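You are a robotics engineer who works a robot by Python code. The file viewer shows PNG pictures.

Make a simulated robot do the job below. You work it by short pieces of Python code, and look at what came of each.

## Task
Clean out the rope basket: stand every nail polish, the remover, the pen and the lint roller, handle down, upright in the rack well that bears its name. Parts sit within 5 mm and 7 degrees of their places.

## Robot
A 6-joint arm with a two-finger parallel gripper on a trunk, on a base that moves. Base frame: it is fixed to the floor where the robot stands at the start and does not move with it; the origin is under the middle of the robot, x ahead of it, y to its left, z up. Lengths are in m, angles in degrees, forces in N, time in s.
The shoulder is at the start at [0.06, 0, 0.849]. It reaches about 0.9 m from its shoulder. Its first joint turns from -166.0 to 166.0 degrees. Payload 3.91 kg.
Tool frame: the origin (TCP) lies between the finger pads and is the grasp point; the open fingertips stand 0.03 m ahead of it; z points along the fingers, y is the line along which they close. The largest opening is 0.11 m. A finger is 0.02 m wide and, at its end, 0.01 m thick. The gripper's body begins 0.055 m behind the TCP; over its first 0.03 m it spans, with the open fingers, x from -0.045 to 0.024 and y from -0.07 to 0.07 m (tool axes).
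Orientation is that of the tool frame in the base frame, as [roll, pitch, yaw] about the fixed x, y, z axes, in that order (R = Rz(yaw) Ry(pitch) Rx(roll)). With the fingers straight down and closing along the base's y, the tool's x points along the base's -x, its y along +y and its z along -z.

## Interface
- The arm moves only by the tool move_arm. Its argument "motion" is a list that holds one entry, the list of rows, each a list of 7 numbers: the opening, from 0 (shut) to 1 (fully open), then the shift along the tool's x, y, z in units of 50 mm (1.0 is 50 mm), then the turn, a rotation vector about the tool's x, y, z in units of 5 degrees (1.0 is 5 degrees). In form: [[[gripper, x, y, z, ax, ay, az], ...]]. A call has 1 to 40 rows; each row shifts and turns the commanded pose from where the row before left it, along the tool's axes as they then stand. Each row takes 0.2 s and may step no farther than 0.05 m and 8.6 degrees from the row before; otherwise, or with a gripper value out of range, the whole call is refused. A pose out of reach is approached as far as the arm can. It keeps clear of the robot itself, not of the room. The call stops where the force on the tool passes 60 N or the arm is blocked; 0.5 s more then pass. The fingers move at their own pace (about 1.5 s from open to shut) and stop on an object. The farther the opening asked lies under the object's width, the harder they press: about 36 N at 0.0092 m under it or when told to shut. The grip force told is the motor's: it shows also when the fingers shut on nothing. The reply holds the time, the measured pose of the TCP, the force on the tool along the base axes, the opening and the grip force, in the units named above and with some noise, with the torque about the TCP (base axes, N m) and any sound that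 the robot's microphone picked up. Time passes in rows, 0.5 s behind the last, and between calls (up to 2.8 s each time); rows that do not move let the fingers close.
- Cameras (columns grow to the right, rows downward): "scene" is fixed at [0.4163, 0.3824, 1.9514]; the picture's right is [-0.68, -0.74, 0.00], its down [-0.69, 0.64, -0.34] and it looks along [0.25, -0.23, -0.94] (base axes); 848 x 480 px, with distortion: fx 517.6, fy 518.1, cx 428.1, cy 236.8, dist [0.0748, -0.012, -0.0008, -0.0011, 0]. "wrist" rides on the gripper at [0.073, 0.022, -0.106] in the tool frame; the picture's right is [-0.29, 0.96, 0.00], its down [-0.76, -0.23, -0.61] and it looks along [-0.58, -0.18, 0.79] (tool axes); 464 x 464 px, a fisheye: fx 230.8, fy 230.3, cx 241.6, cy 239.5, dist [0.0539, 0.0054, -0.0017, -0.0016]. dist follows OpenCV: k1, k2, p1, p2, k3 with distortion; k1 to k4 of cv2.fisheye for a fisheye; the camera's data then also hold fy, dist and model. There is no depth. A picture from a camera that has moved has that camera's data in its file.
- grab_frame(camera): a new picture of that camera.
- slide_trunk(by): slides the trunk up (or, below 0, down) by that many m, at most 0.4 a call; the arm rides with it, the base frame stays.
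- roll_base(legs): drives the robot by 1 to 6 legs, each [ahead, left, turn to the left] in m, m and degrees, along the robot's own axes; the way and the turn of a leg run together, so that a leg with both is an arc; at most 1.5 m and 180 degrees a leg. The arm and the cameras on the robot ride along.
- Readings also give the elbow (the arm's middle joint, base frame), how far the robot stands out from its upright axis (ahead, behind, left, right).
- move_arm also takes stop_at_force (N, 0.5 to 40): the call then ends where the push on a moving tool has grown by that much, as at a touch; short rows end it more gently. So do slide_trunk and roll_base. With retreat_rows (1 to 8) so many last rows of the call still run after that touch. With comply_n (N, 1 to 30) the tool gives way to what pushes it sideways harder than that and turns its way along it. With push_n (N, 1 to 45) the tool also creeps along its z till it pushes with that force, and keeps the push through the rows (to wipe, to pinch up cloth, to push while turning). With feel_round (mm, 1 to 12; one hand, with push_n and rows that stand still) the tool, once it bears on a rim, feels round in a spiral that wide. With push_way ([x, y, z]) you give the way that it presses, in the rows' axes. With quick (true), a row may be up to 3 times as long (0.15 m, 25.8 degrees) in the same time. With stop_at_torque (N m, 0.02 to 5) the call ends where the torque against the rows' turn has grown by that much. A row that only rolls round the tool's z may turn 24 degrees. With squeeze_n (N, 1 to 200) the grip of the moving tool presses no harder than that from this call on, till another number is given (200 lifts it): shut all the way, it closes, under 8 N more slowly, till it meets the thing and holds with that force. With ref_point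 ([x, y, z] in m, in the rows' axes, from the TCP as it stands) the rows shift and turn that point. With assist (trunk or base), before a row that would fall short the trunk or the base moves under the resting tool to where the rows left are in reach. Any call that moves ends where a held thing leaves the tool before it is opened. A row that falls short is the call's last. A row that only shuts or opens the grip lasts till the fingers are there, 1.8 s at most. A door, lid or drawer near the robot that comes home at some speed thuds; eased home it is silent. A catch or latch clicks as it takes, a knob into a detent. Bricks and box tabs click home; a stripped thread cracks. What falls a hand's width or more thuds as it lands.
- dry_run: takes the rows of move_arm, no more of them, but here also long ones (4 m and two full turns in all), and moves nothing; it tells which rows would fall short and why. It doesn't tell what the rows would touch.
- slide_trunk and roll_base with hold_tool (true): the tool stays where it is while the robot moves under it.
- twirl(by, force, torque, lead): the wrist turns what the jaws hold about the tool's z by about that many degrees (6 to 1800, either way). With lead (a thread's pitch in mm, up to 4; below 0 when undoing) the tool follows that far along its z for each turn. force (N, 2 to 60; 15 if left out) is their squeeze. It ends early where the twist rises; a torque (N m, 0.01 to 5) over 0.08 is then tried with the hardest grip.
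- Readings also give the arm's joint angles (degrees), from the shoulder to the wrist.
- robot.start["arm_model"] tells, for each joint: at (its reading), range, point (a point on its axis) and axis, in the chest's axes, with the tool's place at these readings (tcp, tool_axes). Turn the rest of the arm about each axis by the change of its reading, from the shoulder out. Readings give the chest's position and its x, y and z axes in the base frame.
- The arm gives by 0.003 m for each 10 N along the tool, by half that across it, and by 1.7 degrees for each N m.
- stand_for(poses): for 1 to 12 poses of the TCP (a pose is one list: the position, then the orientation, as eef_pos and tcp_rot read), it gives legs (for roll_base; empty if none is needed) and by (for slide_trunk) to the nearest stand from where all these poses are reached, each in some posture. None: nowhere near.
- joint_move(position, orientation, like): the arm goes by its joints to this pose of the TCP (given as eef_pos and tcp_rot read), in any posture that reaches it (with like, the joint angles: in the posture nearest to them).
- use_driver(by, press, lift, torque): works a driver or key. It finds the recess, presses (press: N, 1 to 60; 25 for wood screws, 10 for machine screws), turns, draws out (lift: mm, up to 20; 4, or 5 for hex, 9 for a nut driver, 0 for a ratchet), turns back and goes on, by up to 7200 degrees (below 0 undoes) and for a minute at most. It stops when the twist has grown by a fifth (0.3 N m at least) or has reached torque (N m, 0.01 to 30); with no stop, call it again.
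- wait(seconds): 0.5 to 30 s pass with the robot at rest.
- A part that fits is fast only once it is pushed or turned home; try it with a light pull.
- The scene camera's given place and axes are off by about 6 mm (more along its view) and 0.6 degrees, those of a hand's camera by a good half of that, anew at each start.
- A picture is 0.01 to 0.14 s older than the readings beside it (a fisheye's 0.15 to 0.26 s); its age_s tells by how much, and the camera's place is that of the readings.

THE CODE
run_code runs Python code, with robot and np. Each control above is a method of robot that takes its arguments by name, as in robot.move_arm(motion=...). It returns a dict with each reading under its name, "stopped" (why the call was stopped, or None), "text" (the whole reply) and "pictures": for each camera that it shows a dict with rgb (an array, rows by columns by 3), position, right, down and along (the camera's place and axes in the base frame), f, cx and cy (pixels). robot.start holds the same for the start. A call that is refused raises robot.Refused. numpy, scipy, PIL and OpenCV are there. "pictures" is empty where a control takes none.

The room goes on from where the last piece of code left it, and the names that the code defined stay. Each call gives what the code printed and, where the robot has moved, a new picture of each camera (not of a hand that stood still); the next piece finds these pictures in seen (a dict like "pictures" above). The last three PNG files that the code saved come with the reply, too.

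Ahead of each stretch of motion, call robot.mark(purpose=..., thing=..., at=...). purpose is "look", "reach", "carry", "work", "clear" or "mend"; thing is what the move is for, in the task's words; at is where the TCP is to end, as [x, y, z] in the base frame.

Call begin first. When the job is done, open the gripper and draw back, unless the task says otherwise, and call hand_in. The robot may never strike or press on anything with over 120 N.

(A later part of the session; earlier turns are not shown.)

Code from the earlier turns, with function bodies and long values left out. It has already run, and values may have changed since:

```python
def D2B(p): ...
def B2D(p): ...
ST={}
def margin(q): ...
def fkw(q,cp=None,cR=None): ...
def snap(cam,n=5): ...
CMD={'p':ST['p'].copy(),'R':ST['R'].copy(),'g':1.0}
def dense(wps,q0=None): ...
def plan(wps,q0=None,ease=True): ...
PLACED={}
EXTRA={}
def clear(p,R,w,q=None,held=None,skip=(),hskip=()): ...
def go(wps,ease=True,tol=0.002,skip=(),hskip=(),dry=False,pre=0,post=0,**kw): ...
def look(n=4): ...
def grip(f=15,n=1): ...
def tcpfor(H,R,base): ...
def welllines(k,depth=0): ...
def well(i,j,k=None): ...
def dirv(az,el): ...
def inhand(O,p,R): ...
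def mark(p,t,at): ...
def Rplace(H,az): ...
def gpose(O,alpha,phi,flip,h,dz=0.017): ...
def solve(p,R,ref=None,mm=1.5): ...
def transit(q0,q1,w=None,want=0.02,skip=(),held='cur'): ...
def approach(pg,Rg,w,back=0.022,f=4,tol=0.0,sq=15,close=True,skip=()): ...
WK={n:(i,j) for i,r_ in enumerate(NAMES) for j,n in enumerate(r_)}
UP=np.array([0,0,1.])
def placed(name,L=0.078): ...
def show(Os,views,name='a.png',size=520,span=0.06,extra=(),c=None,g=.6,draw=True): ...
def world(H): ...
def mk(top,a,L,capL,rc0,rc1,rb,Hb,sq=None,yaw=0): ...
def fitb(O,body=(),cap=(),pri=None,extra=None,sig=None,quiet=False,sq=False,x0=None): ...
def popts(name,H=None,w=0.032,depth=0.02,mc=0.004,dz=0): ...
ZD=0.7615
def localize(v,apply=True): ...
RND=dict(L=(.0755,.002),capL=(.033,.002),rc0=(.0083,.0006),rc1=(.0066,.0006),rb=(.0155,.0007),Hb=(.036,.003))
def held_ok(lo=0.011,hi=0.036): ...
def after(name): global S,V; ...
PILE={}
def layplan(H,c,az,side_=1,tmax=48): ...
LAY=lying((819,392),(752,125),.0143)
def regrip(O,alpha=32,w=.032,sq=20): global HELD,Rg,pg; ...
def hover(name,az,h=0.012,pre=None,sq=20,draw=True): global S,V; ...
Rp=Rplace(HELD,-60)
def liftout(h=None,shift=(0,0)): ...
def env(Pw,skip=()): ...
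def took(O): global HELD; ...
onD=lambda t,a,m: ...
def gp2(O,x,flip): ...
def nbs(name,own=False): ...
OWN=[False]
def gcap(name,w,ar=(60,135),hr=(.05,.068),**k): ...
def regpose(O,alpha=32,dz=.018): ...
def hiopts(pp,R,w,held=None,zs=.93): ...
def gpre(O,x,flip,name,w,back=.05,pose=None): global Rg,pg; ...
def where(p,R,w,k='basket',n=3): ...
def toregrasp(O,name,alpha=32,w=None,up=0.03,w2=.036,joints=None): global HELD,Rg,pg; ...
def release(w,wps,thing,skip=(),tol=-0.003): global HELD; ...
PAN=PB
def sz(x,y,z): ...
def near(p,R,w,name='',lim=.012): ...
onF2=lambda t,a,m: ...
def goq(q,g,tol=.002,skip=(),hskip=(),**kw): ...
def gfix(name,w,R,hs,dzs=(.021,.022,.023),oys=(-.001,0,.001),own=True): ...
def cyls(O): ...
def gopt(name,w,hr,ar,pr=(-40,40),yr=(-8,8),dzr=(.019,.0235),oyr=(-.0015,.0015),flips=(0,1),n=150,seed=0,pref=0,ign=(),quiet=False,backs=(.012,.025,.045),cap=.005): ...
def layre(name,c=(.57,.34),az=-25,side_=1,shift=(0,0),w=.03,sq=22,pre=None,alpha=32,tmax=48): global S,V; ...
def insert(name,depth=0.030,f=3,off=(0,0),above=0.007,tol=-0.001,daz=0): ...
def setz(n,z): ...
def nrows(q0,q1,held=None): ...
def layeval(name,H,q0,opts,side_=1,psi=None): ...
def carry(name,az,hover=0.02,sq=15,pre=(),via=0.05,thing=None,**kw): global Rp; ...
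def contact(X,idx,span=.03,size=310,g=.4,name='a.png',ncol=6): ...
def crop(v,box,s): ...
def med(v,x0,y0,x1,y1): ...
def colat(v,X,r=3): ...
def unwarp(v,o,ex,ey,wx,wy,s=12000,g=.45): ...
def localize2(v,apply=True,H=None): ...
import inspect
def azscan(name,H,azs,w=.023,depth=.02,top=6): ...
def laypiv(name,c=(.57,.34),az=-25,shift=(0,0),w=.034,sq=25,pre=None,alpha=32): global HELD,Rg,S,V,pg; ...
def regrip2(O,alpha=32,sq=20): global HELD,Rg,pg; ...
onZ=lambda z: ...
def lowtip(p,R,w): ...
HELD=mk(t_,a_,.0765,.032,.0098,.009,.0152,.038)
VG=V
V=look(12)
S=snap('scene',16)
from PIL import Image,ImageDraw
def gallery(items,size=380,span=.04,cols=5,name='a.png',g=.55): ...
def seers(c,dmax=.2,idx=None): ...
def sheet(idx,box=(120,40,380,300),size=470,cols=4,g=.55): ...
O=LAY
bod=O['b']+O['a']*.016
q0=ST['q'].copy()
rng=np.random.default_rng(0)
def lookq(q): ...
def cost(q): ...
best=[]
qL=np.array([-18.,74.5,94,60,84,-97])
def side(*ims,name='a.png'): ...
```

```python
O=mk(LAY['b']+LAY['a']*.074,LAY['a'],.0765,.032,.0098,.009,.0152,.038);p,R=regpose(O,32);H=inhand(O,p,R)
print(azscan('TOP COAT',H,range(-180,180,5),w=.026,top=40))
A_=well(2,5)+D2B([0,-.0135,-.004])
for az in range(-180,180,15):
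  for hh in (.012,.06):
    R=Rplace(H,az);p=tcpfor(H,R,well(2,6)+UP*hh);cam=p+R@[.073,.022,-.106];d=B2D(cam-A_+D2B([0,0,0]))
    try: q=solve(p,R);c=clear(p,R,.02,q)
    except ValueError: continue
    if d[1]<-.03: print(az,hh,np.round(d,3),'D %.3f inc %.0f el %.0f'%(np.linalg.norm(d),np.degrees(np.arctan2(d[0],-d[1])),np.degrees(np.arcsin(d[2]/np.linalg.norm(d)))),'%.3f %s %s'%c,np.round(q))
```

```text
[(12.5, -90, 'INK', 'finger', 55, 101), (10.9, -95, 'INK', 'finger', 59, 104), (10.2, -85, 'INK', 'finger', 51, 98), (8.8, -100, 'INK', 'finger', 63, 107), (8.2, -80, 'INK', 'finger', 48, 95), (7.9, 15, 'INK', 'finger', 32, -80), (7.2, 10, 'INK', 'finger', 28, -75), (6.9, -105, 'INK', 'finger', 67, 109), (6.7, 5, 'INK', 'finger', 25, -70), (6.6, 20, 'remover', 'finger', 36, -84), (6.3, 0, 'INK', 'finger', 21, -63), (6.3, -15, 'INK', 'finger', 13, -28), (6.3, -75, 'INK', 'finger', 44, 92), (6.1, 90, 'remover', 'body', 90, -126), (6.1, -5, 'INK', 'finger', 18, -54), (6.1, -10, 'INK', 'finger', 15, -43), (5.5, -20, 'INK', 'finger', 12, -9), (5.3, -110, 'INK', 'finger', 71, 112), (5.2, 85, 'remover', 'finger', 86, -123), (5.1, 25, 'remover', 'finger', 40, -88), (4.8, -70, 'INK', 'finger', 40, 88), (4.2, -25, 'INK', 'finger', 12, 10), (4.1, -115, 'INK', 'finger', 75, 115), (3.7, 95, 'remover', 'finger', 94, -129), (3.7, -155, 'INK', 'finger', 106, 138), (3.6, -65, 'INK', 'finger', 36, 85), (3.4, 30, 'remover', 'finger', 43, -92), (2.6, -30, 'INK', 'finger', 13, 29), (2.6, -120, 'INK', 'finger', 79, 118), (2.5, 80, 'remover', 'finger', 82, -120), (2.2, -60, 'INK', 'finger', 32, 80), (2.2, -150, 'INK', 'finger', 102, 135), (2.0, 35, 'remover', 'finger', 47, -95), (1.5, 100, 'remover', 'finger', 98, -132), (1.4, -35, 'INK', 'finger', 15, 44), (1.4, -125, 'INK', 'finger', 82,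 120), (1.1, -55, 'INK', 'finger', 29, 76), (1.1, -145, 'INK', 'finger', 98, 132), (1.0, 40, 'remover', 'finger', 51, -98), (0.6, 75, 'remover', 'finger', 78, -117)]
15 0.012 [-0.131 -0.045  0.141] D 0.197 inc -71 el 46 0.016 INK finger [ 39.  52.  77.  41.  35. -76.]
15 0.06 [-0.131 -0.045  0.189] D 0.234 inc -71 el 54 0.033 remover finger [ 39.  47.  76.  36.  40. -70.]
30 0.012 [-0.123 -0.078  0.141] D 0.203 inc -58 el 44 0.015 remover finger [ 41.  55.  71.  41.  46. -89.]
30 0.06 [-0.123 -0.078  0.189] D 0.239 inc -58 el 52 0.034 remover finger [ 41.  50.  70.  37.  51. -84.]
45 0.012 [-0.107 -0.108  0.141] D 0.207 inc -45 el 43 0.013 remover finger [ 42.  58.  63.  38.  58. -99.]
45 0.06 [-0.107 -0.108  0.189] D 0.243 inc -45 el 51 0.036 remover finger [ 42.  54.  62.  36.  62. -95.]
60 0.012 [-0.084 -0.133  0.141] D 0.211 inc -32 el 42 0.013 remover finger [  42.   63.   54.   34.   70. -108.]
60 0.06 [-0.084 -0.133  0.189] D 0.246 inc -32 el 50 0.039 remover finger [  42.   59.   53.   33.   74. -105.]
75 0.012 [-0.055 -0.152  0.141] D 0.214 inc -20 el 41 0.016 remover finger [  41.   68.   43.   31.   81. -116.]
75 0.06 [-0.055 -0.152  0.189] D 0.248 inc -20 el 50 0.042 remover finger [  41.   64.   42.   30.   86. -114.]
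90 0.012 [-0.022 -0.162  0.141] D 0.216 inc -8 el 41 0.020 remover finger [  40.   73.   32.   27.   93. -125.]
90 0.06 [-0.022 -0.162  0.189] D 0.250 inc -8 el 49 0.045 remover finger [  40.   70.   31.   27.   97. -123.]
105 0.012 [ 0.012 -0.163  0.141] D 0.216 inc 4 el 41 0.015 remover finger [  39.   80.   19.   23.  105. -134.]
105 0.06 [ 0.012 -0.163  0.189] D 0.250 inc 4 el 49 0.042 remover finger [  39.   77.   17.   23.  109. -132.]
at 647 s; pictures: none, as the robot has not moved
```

```python
DARK=O;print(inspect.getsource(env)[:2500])
SB=snap('scene',10);X=PILE['GARNET'];show([X],[VG,SB],size=850,span=.06)
```

```text
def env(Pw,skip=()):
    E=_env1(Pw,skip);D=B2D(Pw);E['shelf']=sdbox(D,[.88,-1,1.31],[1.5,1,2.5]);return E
at 647 s; pictures: a.png
```

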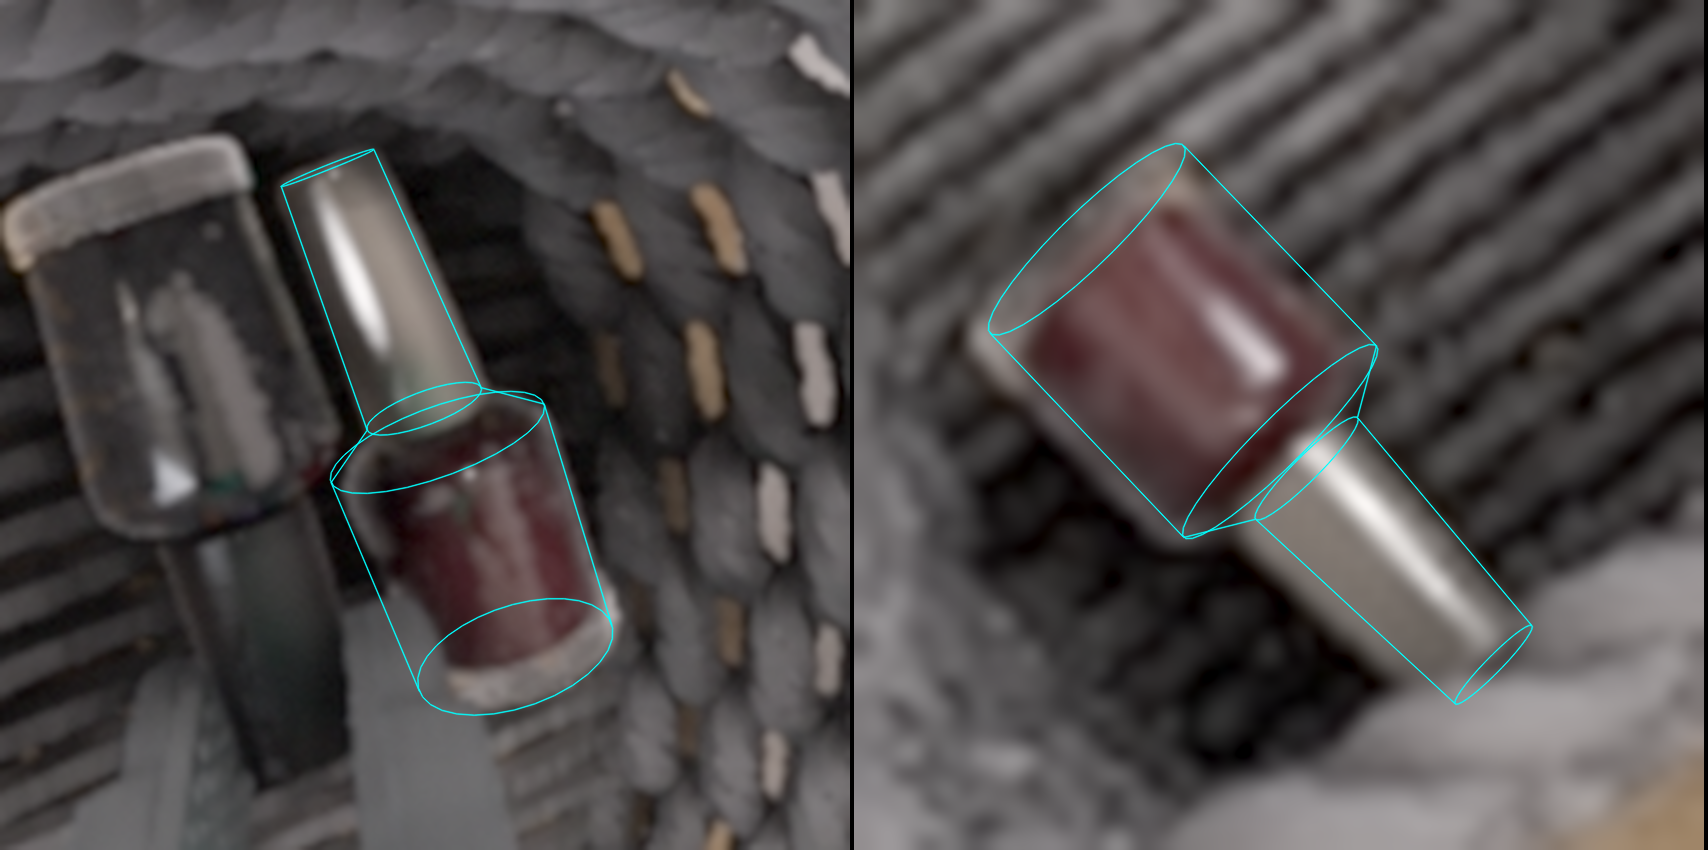

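```python
X=fitb(X,body=[(335,485),(385,570),(622,620),(585,505),(552,415),(540,705),(480,712),(970,345),(1060,450),(1160,540),(1195,185),(1290,285),(1070,235)],cap=[(285,200),(330,330),(375,158),(430,280),(478,380),(328,165),(1265,565),(1380,675),(1400,480),(1500,610)],pri=dict(RND,L=(.075,.001)),extra=lambda t,a,m:np.array([(t[2]-a[2]*(m['L']-.018)-.7835)/.0007,a[2]/.02]),sig=(.008,.15));PILE['GARNET']=X
FLOOR=[.7690]
_clear0=clear
def gfl(name,w,hr,ar,cap_=False,**k):
    """gopt with the basket floor as an obstacle"""
    global clear
    def cl(p,R,w_,*a,**kw):
        c=_clear0(p,R,w_,*a,**kw);f=lowtip(p,R,w_)-FLOOR[0]+.002
        return c if c[0]<f else (f,'floor','finger')
    clear=cl;OWN[0]=cap_
    try: return gopt(name,w,hr,ar,**k)
    finally: clear=_clear0;OWN[0]=False;EXTRA.clear()
gfl('GARNET',.036,(.008,.03),(55,130),pr=(-45,10),dzr=(.021,.027),n=250);
gfl('GARNET',.022,(.048,.068),(70,140),True,pr=(-45,10),dzr=(.021,.026),n=250);
```

```text
top [0.5135 0.6351 0.7805] base [0.5877 0.6533 0.7839] +- [0.6 0.6 0.9] az/el [-166.   -2.] {'L': np.float64(76.5), 'capL': np.float64(33.4), 'rc0': np.float64(8.6), 'rc1': np.float64(6.4), 'rb': np.float64(15.7), 'Hb': np.float64(37.8)} res [ 1.3 -1.8 -0.2 -0.1 -0.5  1.5  0.6  0.1  1.2  0.2 -0.1 -0.6 -2.8 -0.4  0.8 -0.1 -2.   0.1  0.6  1.3  2.3  0.4 -0.9]
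GARNET f0 h0.029 a87 phi-18 yaw8 dz0.0270 oy0.0006 -> 4.1 basket finger [[-57, 68, 64, 12, 31, 50]] 0.004 basket
GARNET f1 h0.017 a89 phi-21 yaw-8 dz0.0270 oy0.0004 -> 2.8 basket finger [[-55, 69, 63, 21, 31, -155]] 0.003 basket
GARNET f0 h0.055 a99 phi-20 yaw3 dz0.0260 oy0.0010 -> 3.4 floor finger [[-55, 70, 61, 28, 41, 31]] 0.003 floor
GARNET f1 h0.066 a105 phi-25 yaw8 dz0.0260 oy0.0009 -> -6.4 basket body [[-53, 71, 61, 38, 45, -155]] -0.006 basket
at 647 s; pictures: none, as the robot has not moved
```

```python
rb_=gfl('GARNET',.037,(.015,.03),(70,120),pr=(-35,10),dzr=(.022,.024),yr=(-3,3),n=250,flips=(0,));
rc_=gfl('GARNET',.023,(.048,.06),(80,130),True,pr=(-35,10),dzr=(.022,.024),yr=(-3,3),n=250,flips=(0,));
for res in (rb_,rc_):
    p,R=gp2(X,res[0][0],0);near(p,R,.037 if res is rb_ else .023,'GARNET');print(lowtip(p,R,.037 if res is rb_ else .023))
p,R=gp2(X,rb_[0][0],0);H=inhand(X,p,R);q0=solve(p+UP*.12,R)
for c,az in (((.55,.29),-10),((.56,.28),0),((.58,.28),10),((.62,.385),0),((.66,.36),0),((.66,.33),-10),((.66,.30),0),((.66,.28),15),((.65,.28),30)):
    EXTRA['dark']=cyls(DARK)
    try:
        p1,R1,fold,O1,_=layplan(H,c,az,-1);p2,R2=regpose(O1,32);q1=solve(p1,R1);q2=solve(p2,R2);pp=p2-R2[:,2]*.03+UP*.018
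        print(c,az,'lay %.3f %s %s'%clear(p1,R1,.042,q1,None,('desk',)),np.round(q1),'regrip %.3f %s %s'%min(clear(p2,R2,.036,q2,None,('desk',)),clear(pp,R2,.036,solve(pp,R2),None,('desk',))),np.round(q2),'gap %.3f'%min(np.linalg.norm((O1['b']+O1['a']*s)-(DARK['b']+DARK['a']*t)) for s in np.linspace(0,.075,6) for t in np.linspace(0,.075,6)))
    except ValueError as e: print(c,az,'fail')
EXTRA.clear()
```

```text
GARNET f0 h0.025 a85 phi-17 yaw2 dz0.0233 oy0.0007 -> 0.5 floor finger [[-58, 69, 64, 8, 29, 48]] 0.000 floor
GARNET f0 h0.052 a97 phi-19 yaw2 dz0.0240 oy0.0014 -> 2.1 floor finger [[-56, 70, 61, 25, 40, 33]] 0.002 floor
   desk 0.0074 finger [ 0.005 -0.023  0.025  0.005] [0.563  0.6262 0.7739]
   basket 0.0006 body [-0.037  0.047 -0.063  0.008] [0.5844 0.6709 0.8832]
0.7674897462451252
   desk 0.0087 finger [-0.005 -0.017  0.025  0.005] [0.5446 0.628  0.7752]
   basket 0.0021 body [ 0.016  0.047 -0.063  0.008] [0.5258 0.6562 0.8806]
0.7690576143448136
(0.55, 0.29) -10 lay 0.016 dark finger [ -38.   52.  116.   16.   16. -140.] regrip 0.012 dark finger [-16.  75.  81.  29.  79.  14.] gap 0.049
(0.56, 0.28) 0 lay 0.027 dark finger [ -35.   51.  116.   13.   17. -149.] regrip 0.016 dark finger [-18.  76.  76.  22.  83.  12.] gap 0.054
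(0.58, 0.28) 10 lay 0.030 dark finger [ -32.   52.  114.    8.   19. -157.] regrip 0.016 dark finger [-21.  78.  69.  16.  89.  10.] gap 0.052
(0.62, 0.385) 0 lay 0.008 dark finger [ -40.   57.   94.    7.   33. -138.] regrip 0.020 sweater body [-25.  85.  49.  28.  98.  23.] gap 0.038
(0.66, 0.36) 0 lay 0.030 dark finger [ -34.   58.   92.    6.   35. -143.] regrip -0.001 sweater body [-21.  88.  42.  25. 103.  23.] gap 0.032
(0.66, 0.33) -10 lay 0.035 dark finger [ -31.   56.   96.    8.   32. -138.] regrip -0.001 sweater body [-16.  84.  52.  28.  96.  23.] gap 0.021
(0.66, 0.3) 0 lay 0.032 dark finger [ -27.   55.   99.    6.   30. -150.] regrip -0.001 sweater body [-16.  84.  51.  20. 100.  17.] gap 0.039
(0.66, 0.28) 15 lay 0.042 dark finger [ -25.   55.  102.    3.   29. -165.] regrip -0.001 sweater body [-19.  85.  49.  10. 103.   9.] gap 0.072
(0.65, 0.28) 30 fail
at 647 s; pictures: none, as the robot has not moved
```

```python
print(list(PLACED.items())[-1])
PLACED['DARK']=cyls(DARK)
O=PILE['GARNET'];xH=[.053,99,-20,2,.0245,.001];near(*gp2(O,xH,0),.023,'GARNET')
r=gpre(O,xH,0,'GARNET nail polish',.024,back=.04)
V=look(5);show([O],[V,SB],size=850,span=.06)
```

```text
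('LILAC', [(array([ 0.8192, -0.0489,  0.8006]), array([0., 0., 1.]), 0.045, 0.018), (array([ 0.8192, -0.0489,  0.8006]), array([0., 0., 1.]), 0.075, 0.0115)])
   desk 0.0086 finger [-0.005 -0.017  0.025  0.005] [0.5442 0.6274 0.7751]
   basket 0.0034 body [-0.037  0.047 -0.063  0.008] [0.5789 0.668  0.8752]
  via [0.5485 0.6222 0.93  ] (0.01843129606684929, 'basket', 'finger')
  rows 19 clear 0.0181 basket finger row 19 jmargin 31
t651 D[0.5493 0.6235 0.842 ] err[ 1.   1.1 -0.1] w0.0238 gf0 F[0.6, -0.5, 0.5] T[0.01, -0.01, -0.01] q[-54  65  64  27  44  29]
at 651 s; pictures: scene, wrist, a.png
```

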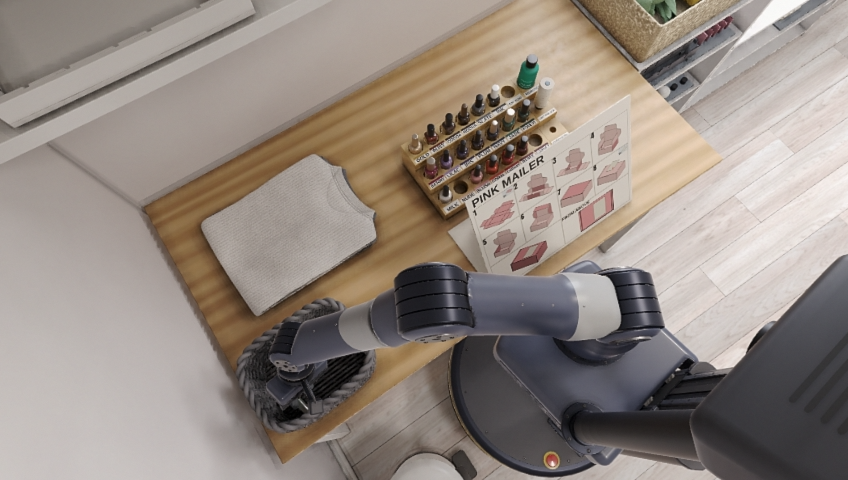

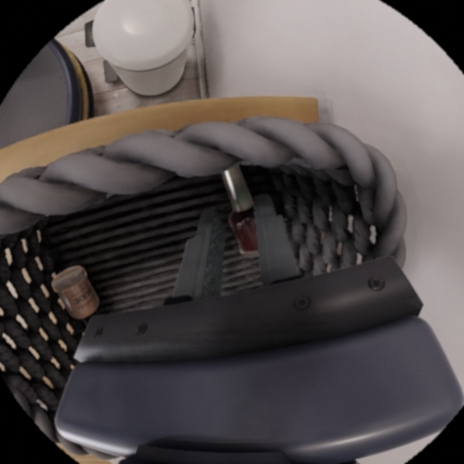

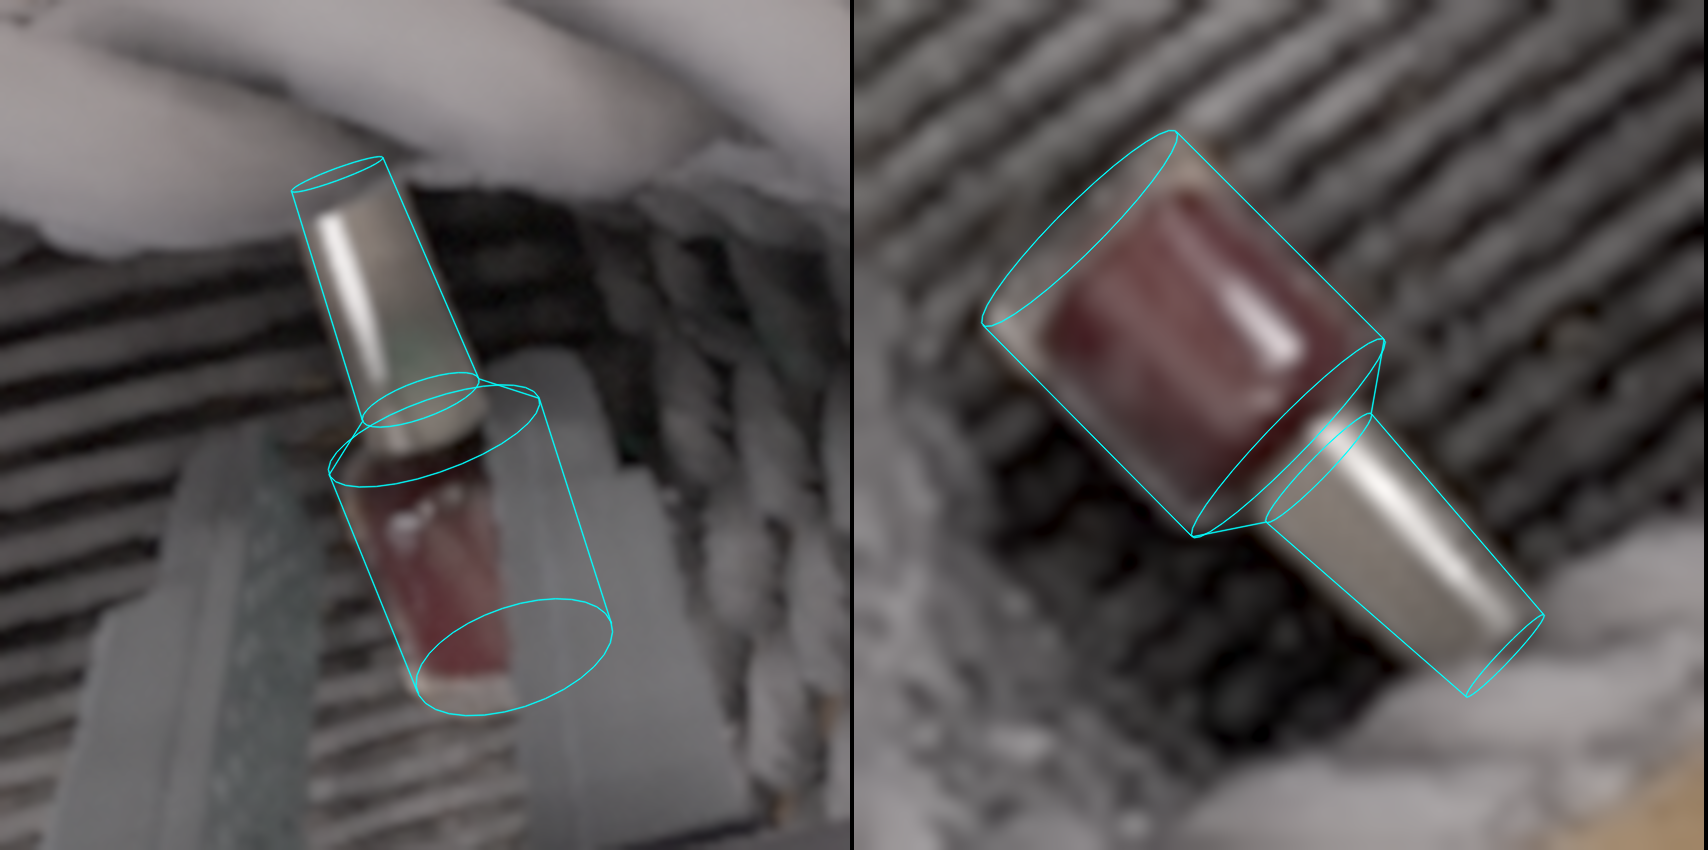

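```python
pg,Rg=gp2(O,[.0535,99,-20,1,.0245,.0008],0);mark('reach','GARNET nail polish',pg)
r=approach(pg,Rg,.024,f=3,close=False)
V=look(4);show([O],[V],size=800,span=.05)
```

```text
rows 8 clear 0.0033 basket body row 8 jmargin 48
t654 D[0.5399 0.6324 0.8053] err[ -7.4  10.9 -36.8] w0.0238 gf0 F[0.5, -0.2, 0.1] T[0.02, 0.02, 0.05] q[-55  70  62  28  41  28] STOP: stopped in row 8: the force on the tool changed by as much as was asked; the commanded pose now lies on the row's line, as far along as the tool got
  left to go 0.0010
at 654 s; pictures: scene, wrist, a.png
```

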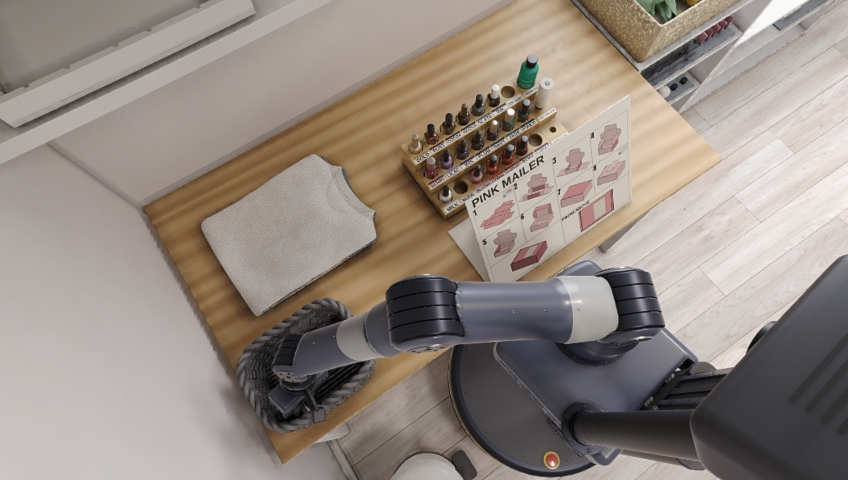

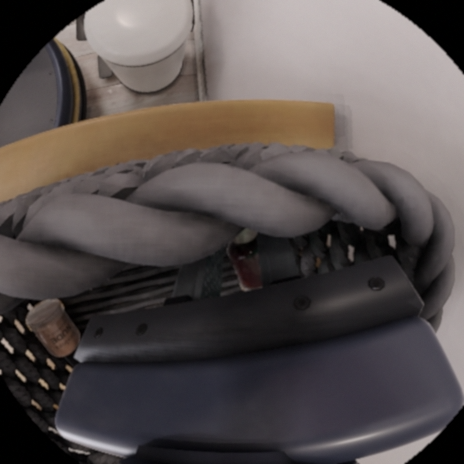

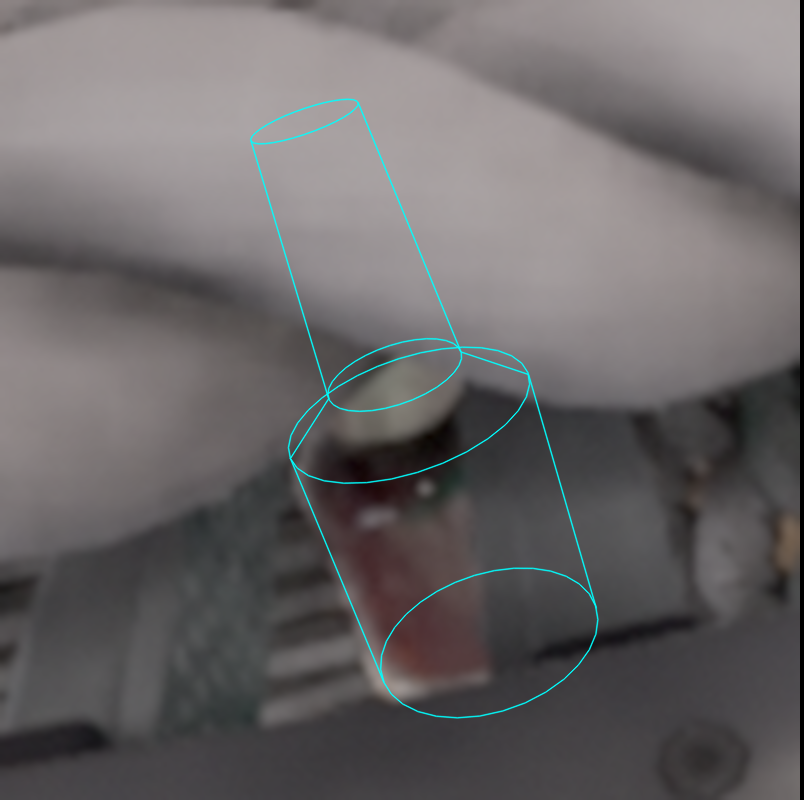

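```python
r=grip(25);print(took(O),np.round(HELD['b'],4),np.round(HELD['a'],2))
```

```text
t654 D[0.5396 0.6324 0.8058] err[-0.3  0.   0.5] w0.0147 gf23 F[0.3, -0.2, 2.4] T[-0.05, -0.04, -0.01] q[-55  70  62  28  41  28] mean force: [0.1, -0.26, 0.81]
True [-0.0537  0.      0.0175] [0.99 0.   0.15]
at 654 s; pictures: scene, wrist
```

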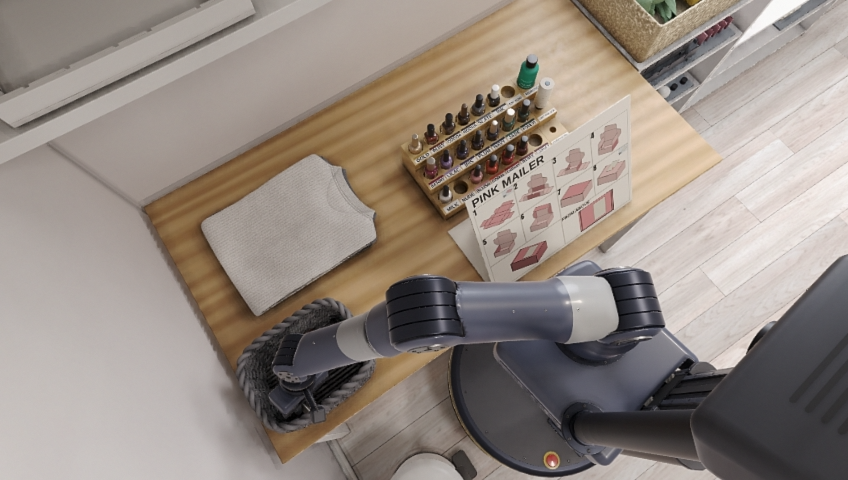

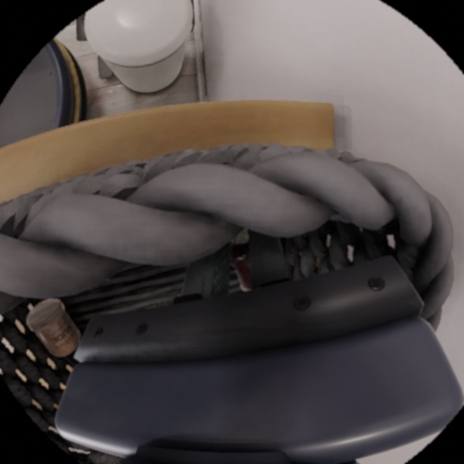

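```python
PILE.pop('GARNET');q0=solve(CMD['p']+UP*.13,CMD['R'],ST['q'])
for c,az in (((.56,.275),0),((.60,.27),0),((.61,.265),10),((.60,.265),-10),((.62,.26),0),((.6,.26),20)):
    try:
        p1,R1,fold,O1,_=layplan(HELD,c,az,-1);p2,R2=regpose(O1,32);q1=solve(p1,R1,q0);q1b=solve(p1+UP*.04,R1,q0);q2=solve(p2,R2);pp=p2-R2[:,2]*.03+UP*.018
        print(c,az,'lay %.3f %s %s'%clear(p1,R1,.036,q1,None,('desk',)),np.round(q1),np.round(q1b[3:]),'regrip %.3f %s %s'%min(clear(p2,R2,.036,q2,None,('desk',)),clear(pp,R2,.036,solve(pp,R2),None,('desk',))),np.round(q2),'gap %.3f'%min(np.linalg.norm((O1['b']+O1['a']*s)-(DARK['b']+DARK['a']*t)) for s in np.linspace(0,.075,6) for t in np.linspace(0,.075,6)),nrows(q0,q1b,HELD),nrows(q1b,q2))
    except ValueError as e: print(c,az,'fail')
```

```text
(0.56, 0.275) 0 lay 0.028 DARK finger [-38.  51. 120. -66.   7. -69.] [ -33.   11. -101.] regrip 0.021 DARK finger [-18.  75.  77.  22.  83.  12.] gap 0.059 24 25
(0.6, 0.27) 0 lay 0.029 DARK finger [-32.  51. 116. -42.   8. -98.] [ -24.   14. -116.] regrip 0.029 DARK finger [-15.  78.  69.  20.  89.  12.] gap 0.064 23 26
(0.61, 0.265) 10 lay 0.037 DARK finger [ -29.   51.  116.  -37.    7. -116.] [ -19.   12. -134.] regrip 0.025 sweater body [-18.  79.  65.  14.  93.   9.] gap 0.072 25 26
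(0.6, 0.265) -10 lay 0.034 DARK finger [-32.  51. 116. -42.  10. -88.] [ -26.   15. -104.] regrip 0.026 card arm [-11.  76.  73.  25.  85.  14.] gap 0.065 22 26
(0.62, 0.26) 0 lay 0.047 DARK finger [ -29.   51.  114.  -35.    9. -109.] [ -21.   14. -123.] regrip 0.020 sweater body [-13.  79.  66.  18.  91.  12.] gap 0.074 23 26
(0.6, 0.26) 20 lay 0.032 card body [ -29.   51.  118.  -43.    4. -120.] [ -15.    9. -148.] regrip 0.028 sweater body [-21.  79.  66.   8.  93.   5.] gap 0.075 26 25
at 654 s; pictures: none, as the robot has not moved
```

```python
p0=CMD['p'].copy()
pre=[dict(p=p0+D2B([.004,-.004,.008]),v=.008),dict(p=p0+D2B([.016,-.018,.04]),v=.018),dict(p=p0+D2B([.03,-.04,.135]),v=.035,b=.8)]
r=layre('GARNET nail polish',c=(.60,.265),az=-10,side_=-1,pre=pre,w=.036,sq=25)
```

```text
rows 30 clear 0.0183 desk held row 30 jmargin 35
t661 D[0.593  0.2662 0.8205] err[-0.  -0.1 -0.1] w0.0147 gf22 F[-0.2, -0.4, -0.6] T[0.0, -0.03, -0.01] q[-32  48 116 -33  12 -98]
  rows 7 clear 0.0066 desk finger row 7 jmargin 36
t662 D[0.5928 0.2676 0.7996] err[-0.   1.4  1. ] w0.0147 gf22 F[0.5, 0.2, 0.8] T[0.05, 0.03, 0.0] q[-32  52 115 -41  10 -89]
  above plan by -0.0037
  by joints
  rows 27 clear 0.0258 card cam row 11
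t669 D[0.6405 0.2582 0.8221] err[-0.5  0.5  0.4] w0.0356 gf0 F[-0.7, 0.8, 0.4] T[0.0, 0.0, 0.0] q[-10  74  71  24  90  16]
at 669 s; pictures: scene, wrist, a.png
```

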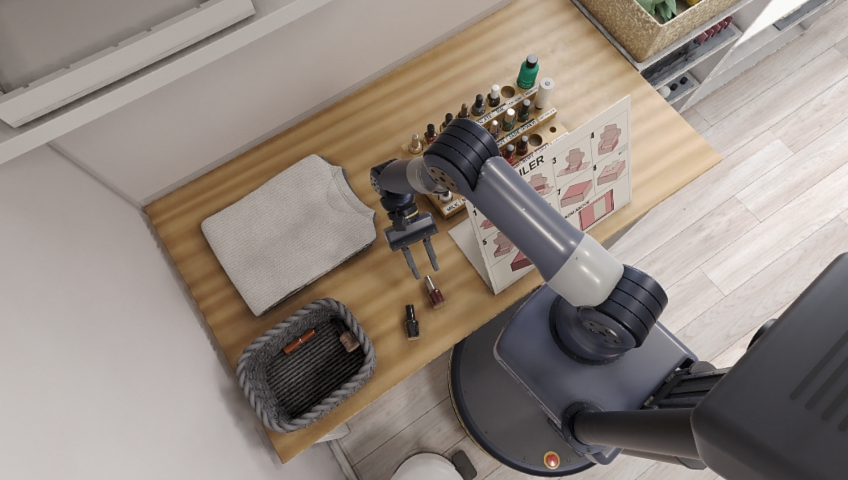

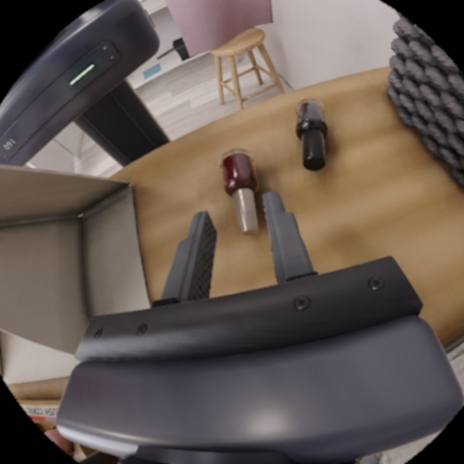

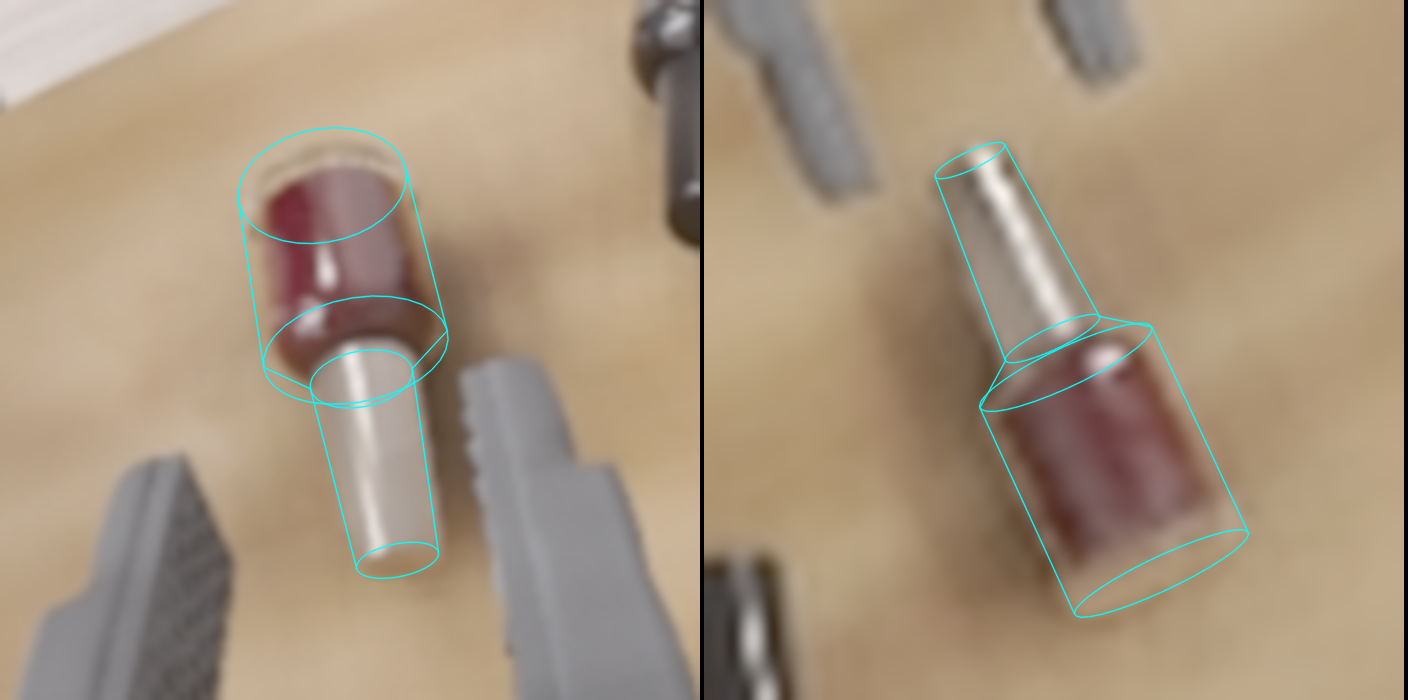

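```python
O=fitb(LAY,body=[(250,205),(260,290),(272,350),(410,190),(432,300),(335,143),(285,155),(385,150),(985,430),(1055,570),(1165,360),(1240,520),(1165,578)],cap=[(322,420),(352,530),(420,400),(442,520),(405,572),(370,565),(938,185),(990,320),(1010,150),(1085,285),(972,148)],pri=dict(RND,L=(.0745,.001)),extra=onD)
O=mk(O['b']+O['a']*O['L'],O['a'],.075,.033,.0082,.0064,.0152,.035)
r=regrip(O);print(held_ok());popts('GARNET',w=.022,mc=.003);print(azscan('GARNET',HELD,range(-180,180,5),w=.022,top=16))
```

```text
top [0.6183 0.2624 0.777 ] base [0.545  0.2751 0.7764] +- [0.6 0.4 0.6] az/el [-10.   0.] {'L': np.float64(74.5), 'capL': np.float64(32.8), 'rc0': np.float64(8.5), 'rc1': np.float64(6.6), 'rb': np.float64(15.0), 'Hb': np.float64(36.0)} res [-0.9 -0.3 -1.   0.1 -1.7 -0.4  0.   0.7  1.   0.1  1.2  1.2  0.1  0.1 -0.6  0.1  1.   0.2 -1.7 -1.  -0.7  1.1  1.4  1.1]
  rows 7 clear 0.0038 desk finger row 7 jmargin 25
t671 D[0.6165 0.2632 0.7867] err[ 1.   0.2 -1.3] w0.0327 gf0 F[0.0, -0.2, -0.3] T[-0.03, 0.01, 0.0] q[-12  76  73  25  84  14]
t673 D[0.617  0.2631 0.7872] err[ 1.1 -0.1 -0.3] w0.0145 gf18 F[-0.7, 0.9, 2.1] T[0.07, 0.06, -0.03] q[-12  76  73  25  85  14] mean force: [-0.07, -0.12, 0.35]
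True
GARNET -110:4(RUBY-finger)/v3 -100:5(rack-finger)/v-1 -90:5(rack-finger)/v-5 -80:6(rack-finger)/v-4 -70:4(card-arm)/v-14
[(5.9, -75, 'RUBY', 'finger', 29, 120), (5.7, -80, 'rack', 'finger', 32, 120), (5.4, -85, 'rack', 'finger', 35, 121), (5.3, -105, 'PLUM', 'cam', 47, 125), (5.2, -90, 'rack', 'finger', 38, 121), (5.2, -100, 'rack', 'finger', 44, 123), (5.1, -95, 'rack', 'finger', 41, 122), (4.4, -110, 'RUBY', 'finger', 51, 126), (3.8, -70, 'card', 'arm', 26, 121), (3.2, -115, 'RUBY', 'finger', 54, 128), (2.4, 75, 'roller', 'body', 63, -135), (2.4, -120, 'RUBY', 'finger', 57, 130), (-1.7, 80, 'roller', 'body', 66, -137), (-2.1, -165, 'roller', 'body', 80, 152), (-3.5, -125, 'SLATE', 'cam', 60, 132), (-4.8, -65, 'card', 'arm', 23, 122)]
at 673 s; pictures: scene, wrist
```

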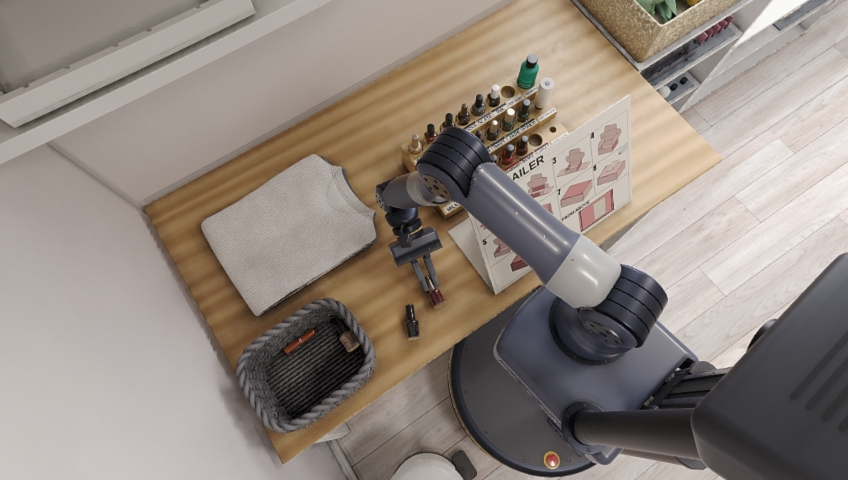

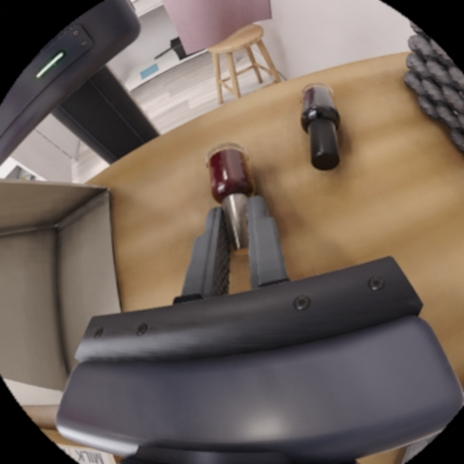

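```python
placed('GARNET',.075)
for al in (20,32,45):
    Pn_=dict(b=D2B([.55,.3,ZD+.0065]),a=dirv(-20,0),L=.077,prof=[(0,.0065),(.04,.0065),(.041,.0065),(.077,.0065)],sq=None)
    p,R=gpose(Pn_,al,0,1,.066,.02);H=inhand(Pn_,p,R);print(al,azscan('PEN',H,range(-180,180,5),w=.019,top=8))
PLACED.pop('GARNET')
r=hover('GARNET',-85)
```

```text
20 [(11.3, -60, 'card', 'wrist', 21, 55), (10.5, 60, 'roller', 'body', 54, -117), (10.1, -65, 'roller', 'body', 23, 62), (9.4, 65, 'roller', 'body', 56, -121), (9.1, -70, 'roller', 'body', 26, 68), (8.9, 70, 'roller', 'body', 58, -124), (8.8, -75, 'roller', 'body', 28, 74), (7.4, 75, 'roller', 'body', 60, -128)]
32 [(12.1, -80, 'roller', 'body', 30, 111), (10.6, 80, 'roller', 'body', 73, -137), (10.6, -75, 'card', 'arm', 27, 111), (10.1, -85, 'roller', 'body', 33, 112), (9.1, 85, 'roller', 'body', 76, -139), (8.7, -90, 'roller', 'body', 37, 114), (8.1, 75, 'card', 'arm', 71, -134), (6.4, 70, 'card', 'arm', 68, -132)]
45 [(13.0, 80, 'rack', 'finger', 86, -140), (12.9, 85, 'rack', 'finger', 89, -142), (12.3, 90, 'roller', 'body', 93, -144), (8.6, 75, 'card', 'body', 82, -138), (8.3, 95, 'roller', 'body', 96, -146), (7.7, -90, 'FOREST', 'body', 44, 135), (6.4, -80, 'CHERRY', 'cam', 38, 139), (6.4, -85, 'CHERRY', 'cam', 41, 137)]
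  transit short by -0.024442061579943206
  rows 22 clear -0.0040 card held row 9 jmargin 27
Traceback (most recent call last):
  File "code99", line 4, in hover
    r=carry(name,az,h,sq=sq,pre=liftout(0.06) if pre is None else pre)
  File "code213", line 9, in carry
    return toP(pv,Rv,pre=pre,post=[dict(p=tcpfor(HELD,Rp,wl+[0,0,hover]),R=Rp,v=.02)],squeeze_n=sq,**kw)
  File "code49", line 30, in toP
    return go(list(pre)+w+list(post),**kw)
  File "code16", line 83, in go
    if c[0]<tol: raise ValueError('collision')
                 ^^^^^^^^^^^^^^^^^^^^^^^^^^^^^
ValueError: collision
at 673 s; pictures: none, as the robot has not moved
```

```python
def hover2(name,az,h=.012,via=.05,lift=.05,sq=20,want=.022,thing=None,draw=True,dry=False,n=60):
    """carry with an optimised middle waypoint"""
    global V,S,Rp
    wl=well(*WK[name]);Rp=Rplace(HELD,az);pre=liftout(lift);q0=dense(pre)[0][-1];pv=tcpfor(HELD,Rp,wl+[0,0,h+via]);q1=solve(pv,Rp,q0);W=dict(j=1,v=.046,wv=8.2)
    post=[dict(p=tcpfor(HELD,Rp,wl+[0,0,h]),R=Rp,v=.02)];rng=np.random.default_rng(1)
    def ev(d):
        w=pre+[dict(q=(q0+q1)/2+d,b=4,**W),dict(q=q1,**W)]+post
        try: q,g=plan(w)
        except ValueError: return 1e3,None,None
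        c=min(clear(*fkw(x)[:2],.03,x,HELD,())[0] for x in q[4:-4]);m=min(margin(x) for x in q)
        return len(q)+max(0,want-c)*1500+max(0,4-m)*5+np.abs(d).sum()*.02,w,c
    d=np.array([0,-12,-4,0,8,0.]);b=ev(d)
    for sg in np.geomspace(1,.2,n):
        d2=d+rng.normal(size=6)*[5,7,9,12,12,15]*sg*(rng.random(6)<.6);b2=ev(d2)
        if b2[0]<b[0]: d,b=d2,b2
    print('  mid',np.round(d),'clear %.3f'%b[2])
    if dry: return go(b[1],dry=True)
    mark('carry',thing or name+' nail polish',tcpfor(HELD,Rp,wl-[0,0,.02]));r=go(b[1],squeeze_n=sq)
    V=look(5);S=snap('scene',6);localize(V);show([world(HELD)],[V,S],extra=welllines(WK[name]),size=620,span=.055,draw=draw);return r
_=hover2('GARNET',-85,dry=True)
```

```text
mid [ -2. -14. -26. -10.  10. -13.] clear 0.016
  rows 23 clear 0.0109 rack held row 22 jmargin 28
at 673 s; pictures: none, as the robot has not moved
```

```python
r=hover2('GARNET',-85,n=120,want=.02)
```

```text
mid [  1. -16. -22.  -0.  16.  -0.] clear 0.022
  rows 22 clear 0.0109 rack held row 21 jmargin 28
t678 D[ 0.7507 -0.1499  0.8797] err[-1.6  0.1  0.2] w0.0145 gf18 F[-1.1, 1.1, -0.4] T[-0.01, 0.02, 0.02] q[ 23  50  94 -55  37 116]
  localize: only 0 wells
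at 678 s; pictures: scene, wrist, a.png
```

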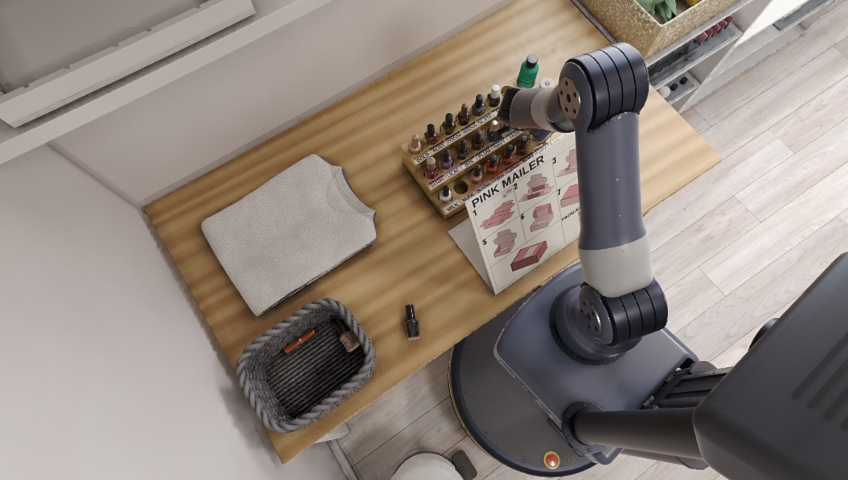

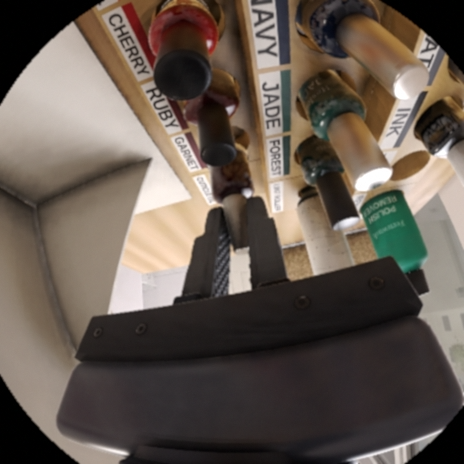

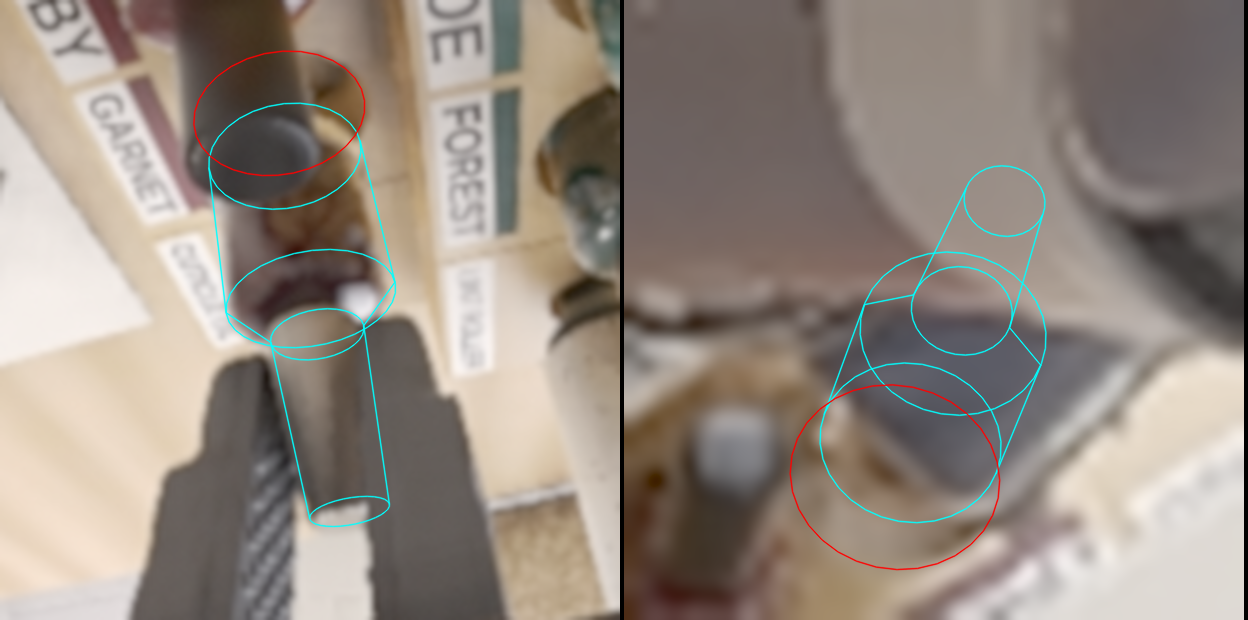

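```python
d=insert('GARNET',tol=-.004,depth=.027,off=(.0007,0));after('GARNET');SB=S;PB=[PAN[0]]
```

```text
rows 10 clear 0.0048 RUBY finger row 10 jmargin 50
t681 D[ 0.7527 -0.1493  0.8488] err[  1.1   0.3 -30.8] w0.0145 gf18 F[-0.1, 0.8, 1.5] T[0.04, 0.02, 0.0] q[ 23  55  94 -59  35 121] STOP: stopped in row 9: the force on the tool changed by as much as was asked; the commanded pose now lies on the row's line, as far along as the tool got
  base rel. well [ 0.0007  0.0007 -0.0187]
at 681 s; pictures: scene, wrist, a.png
```

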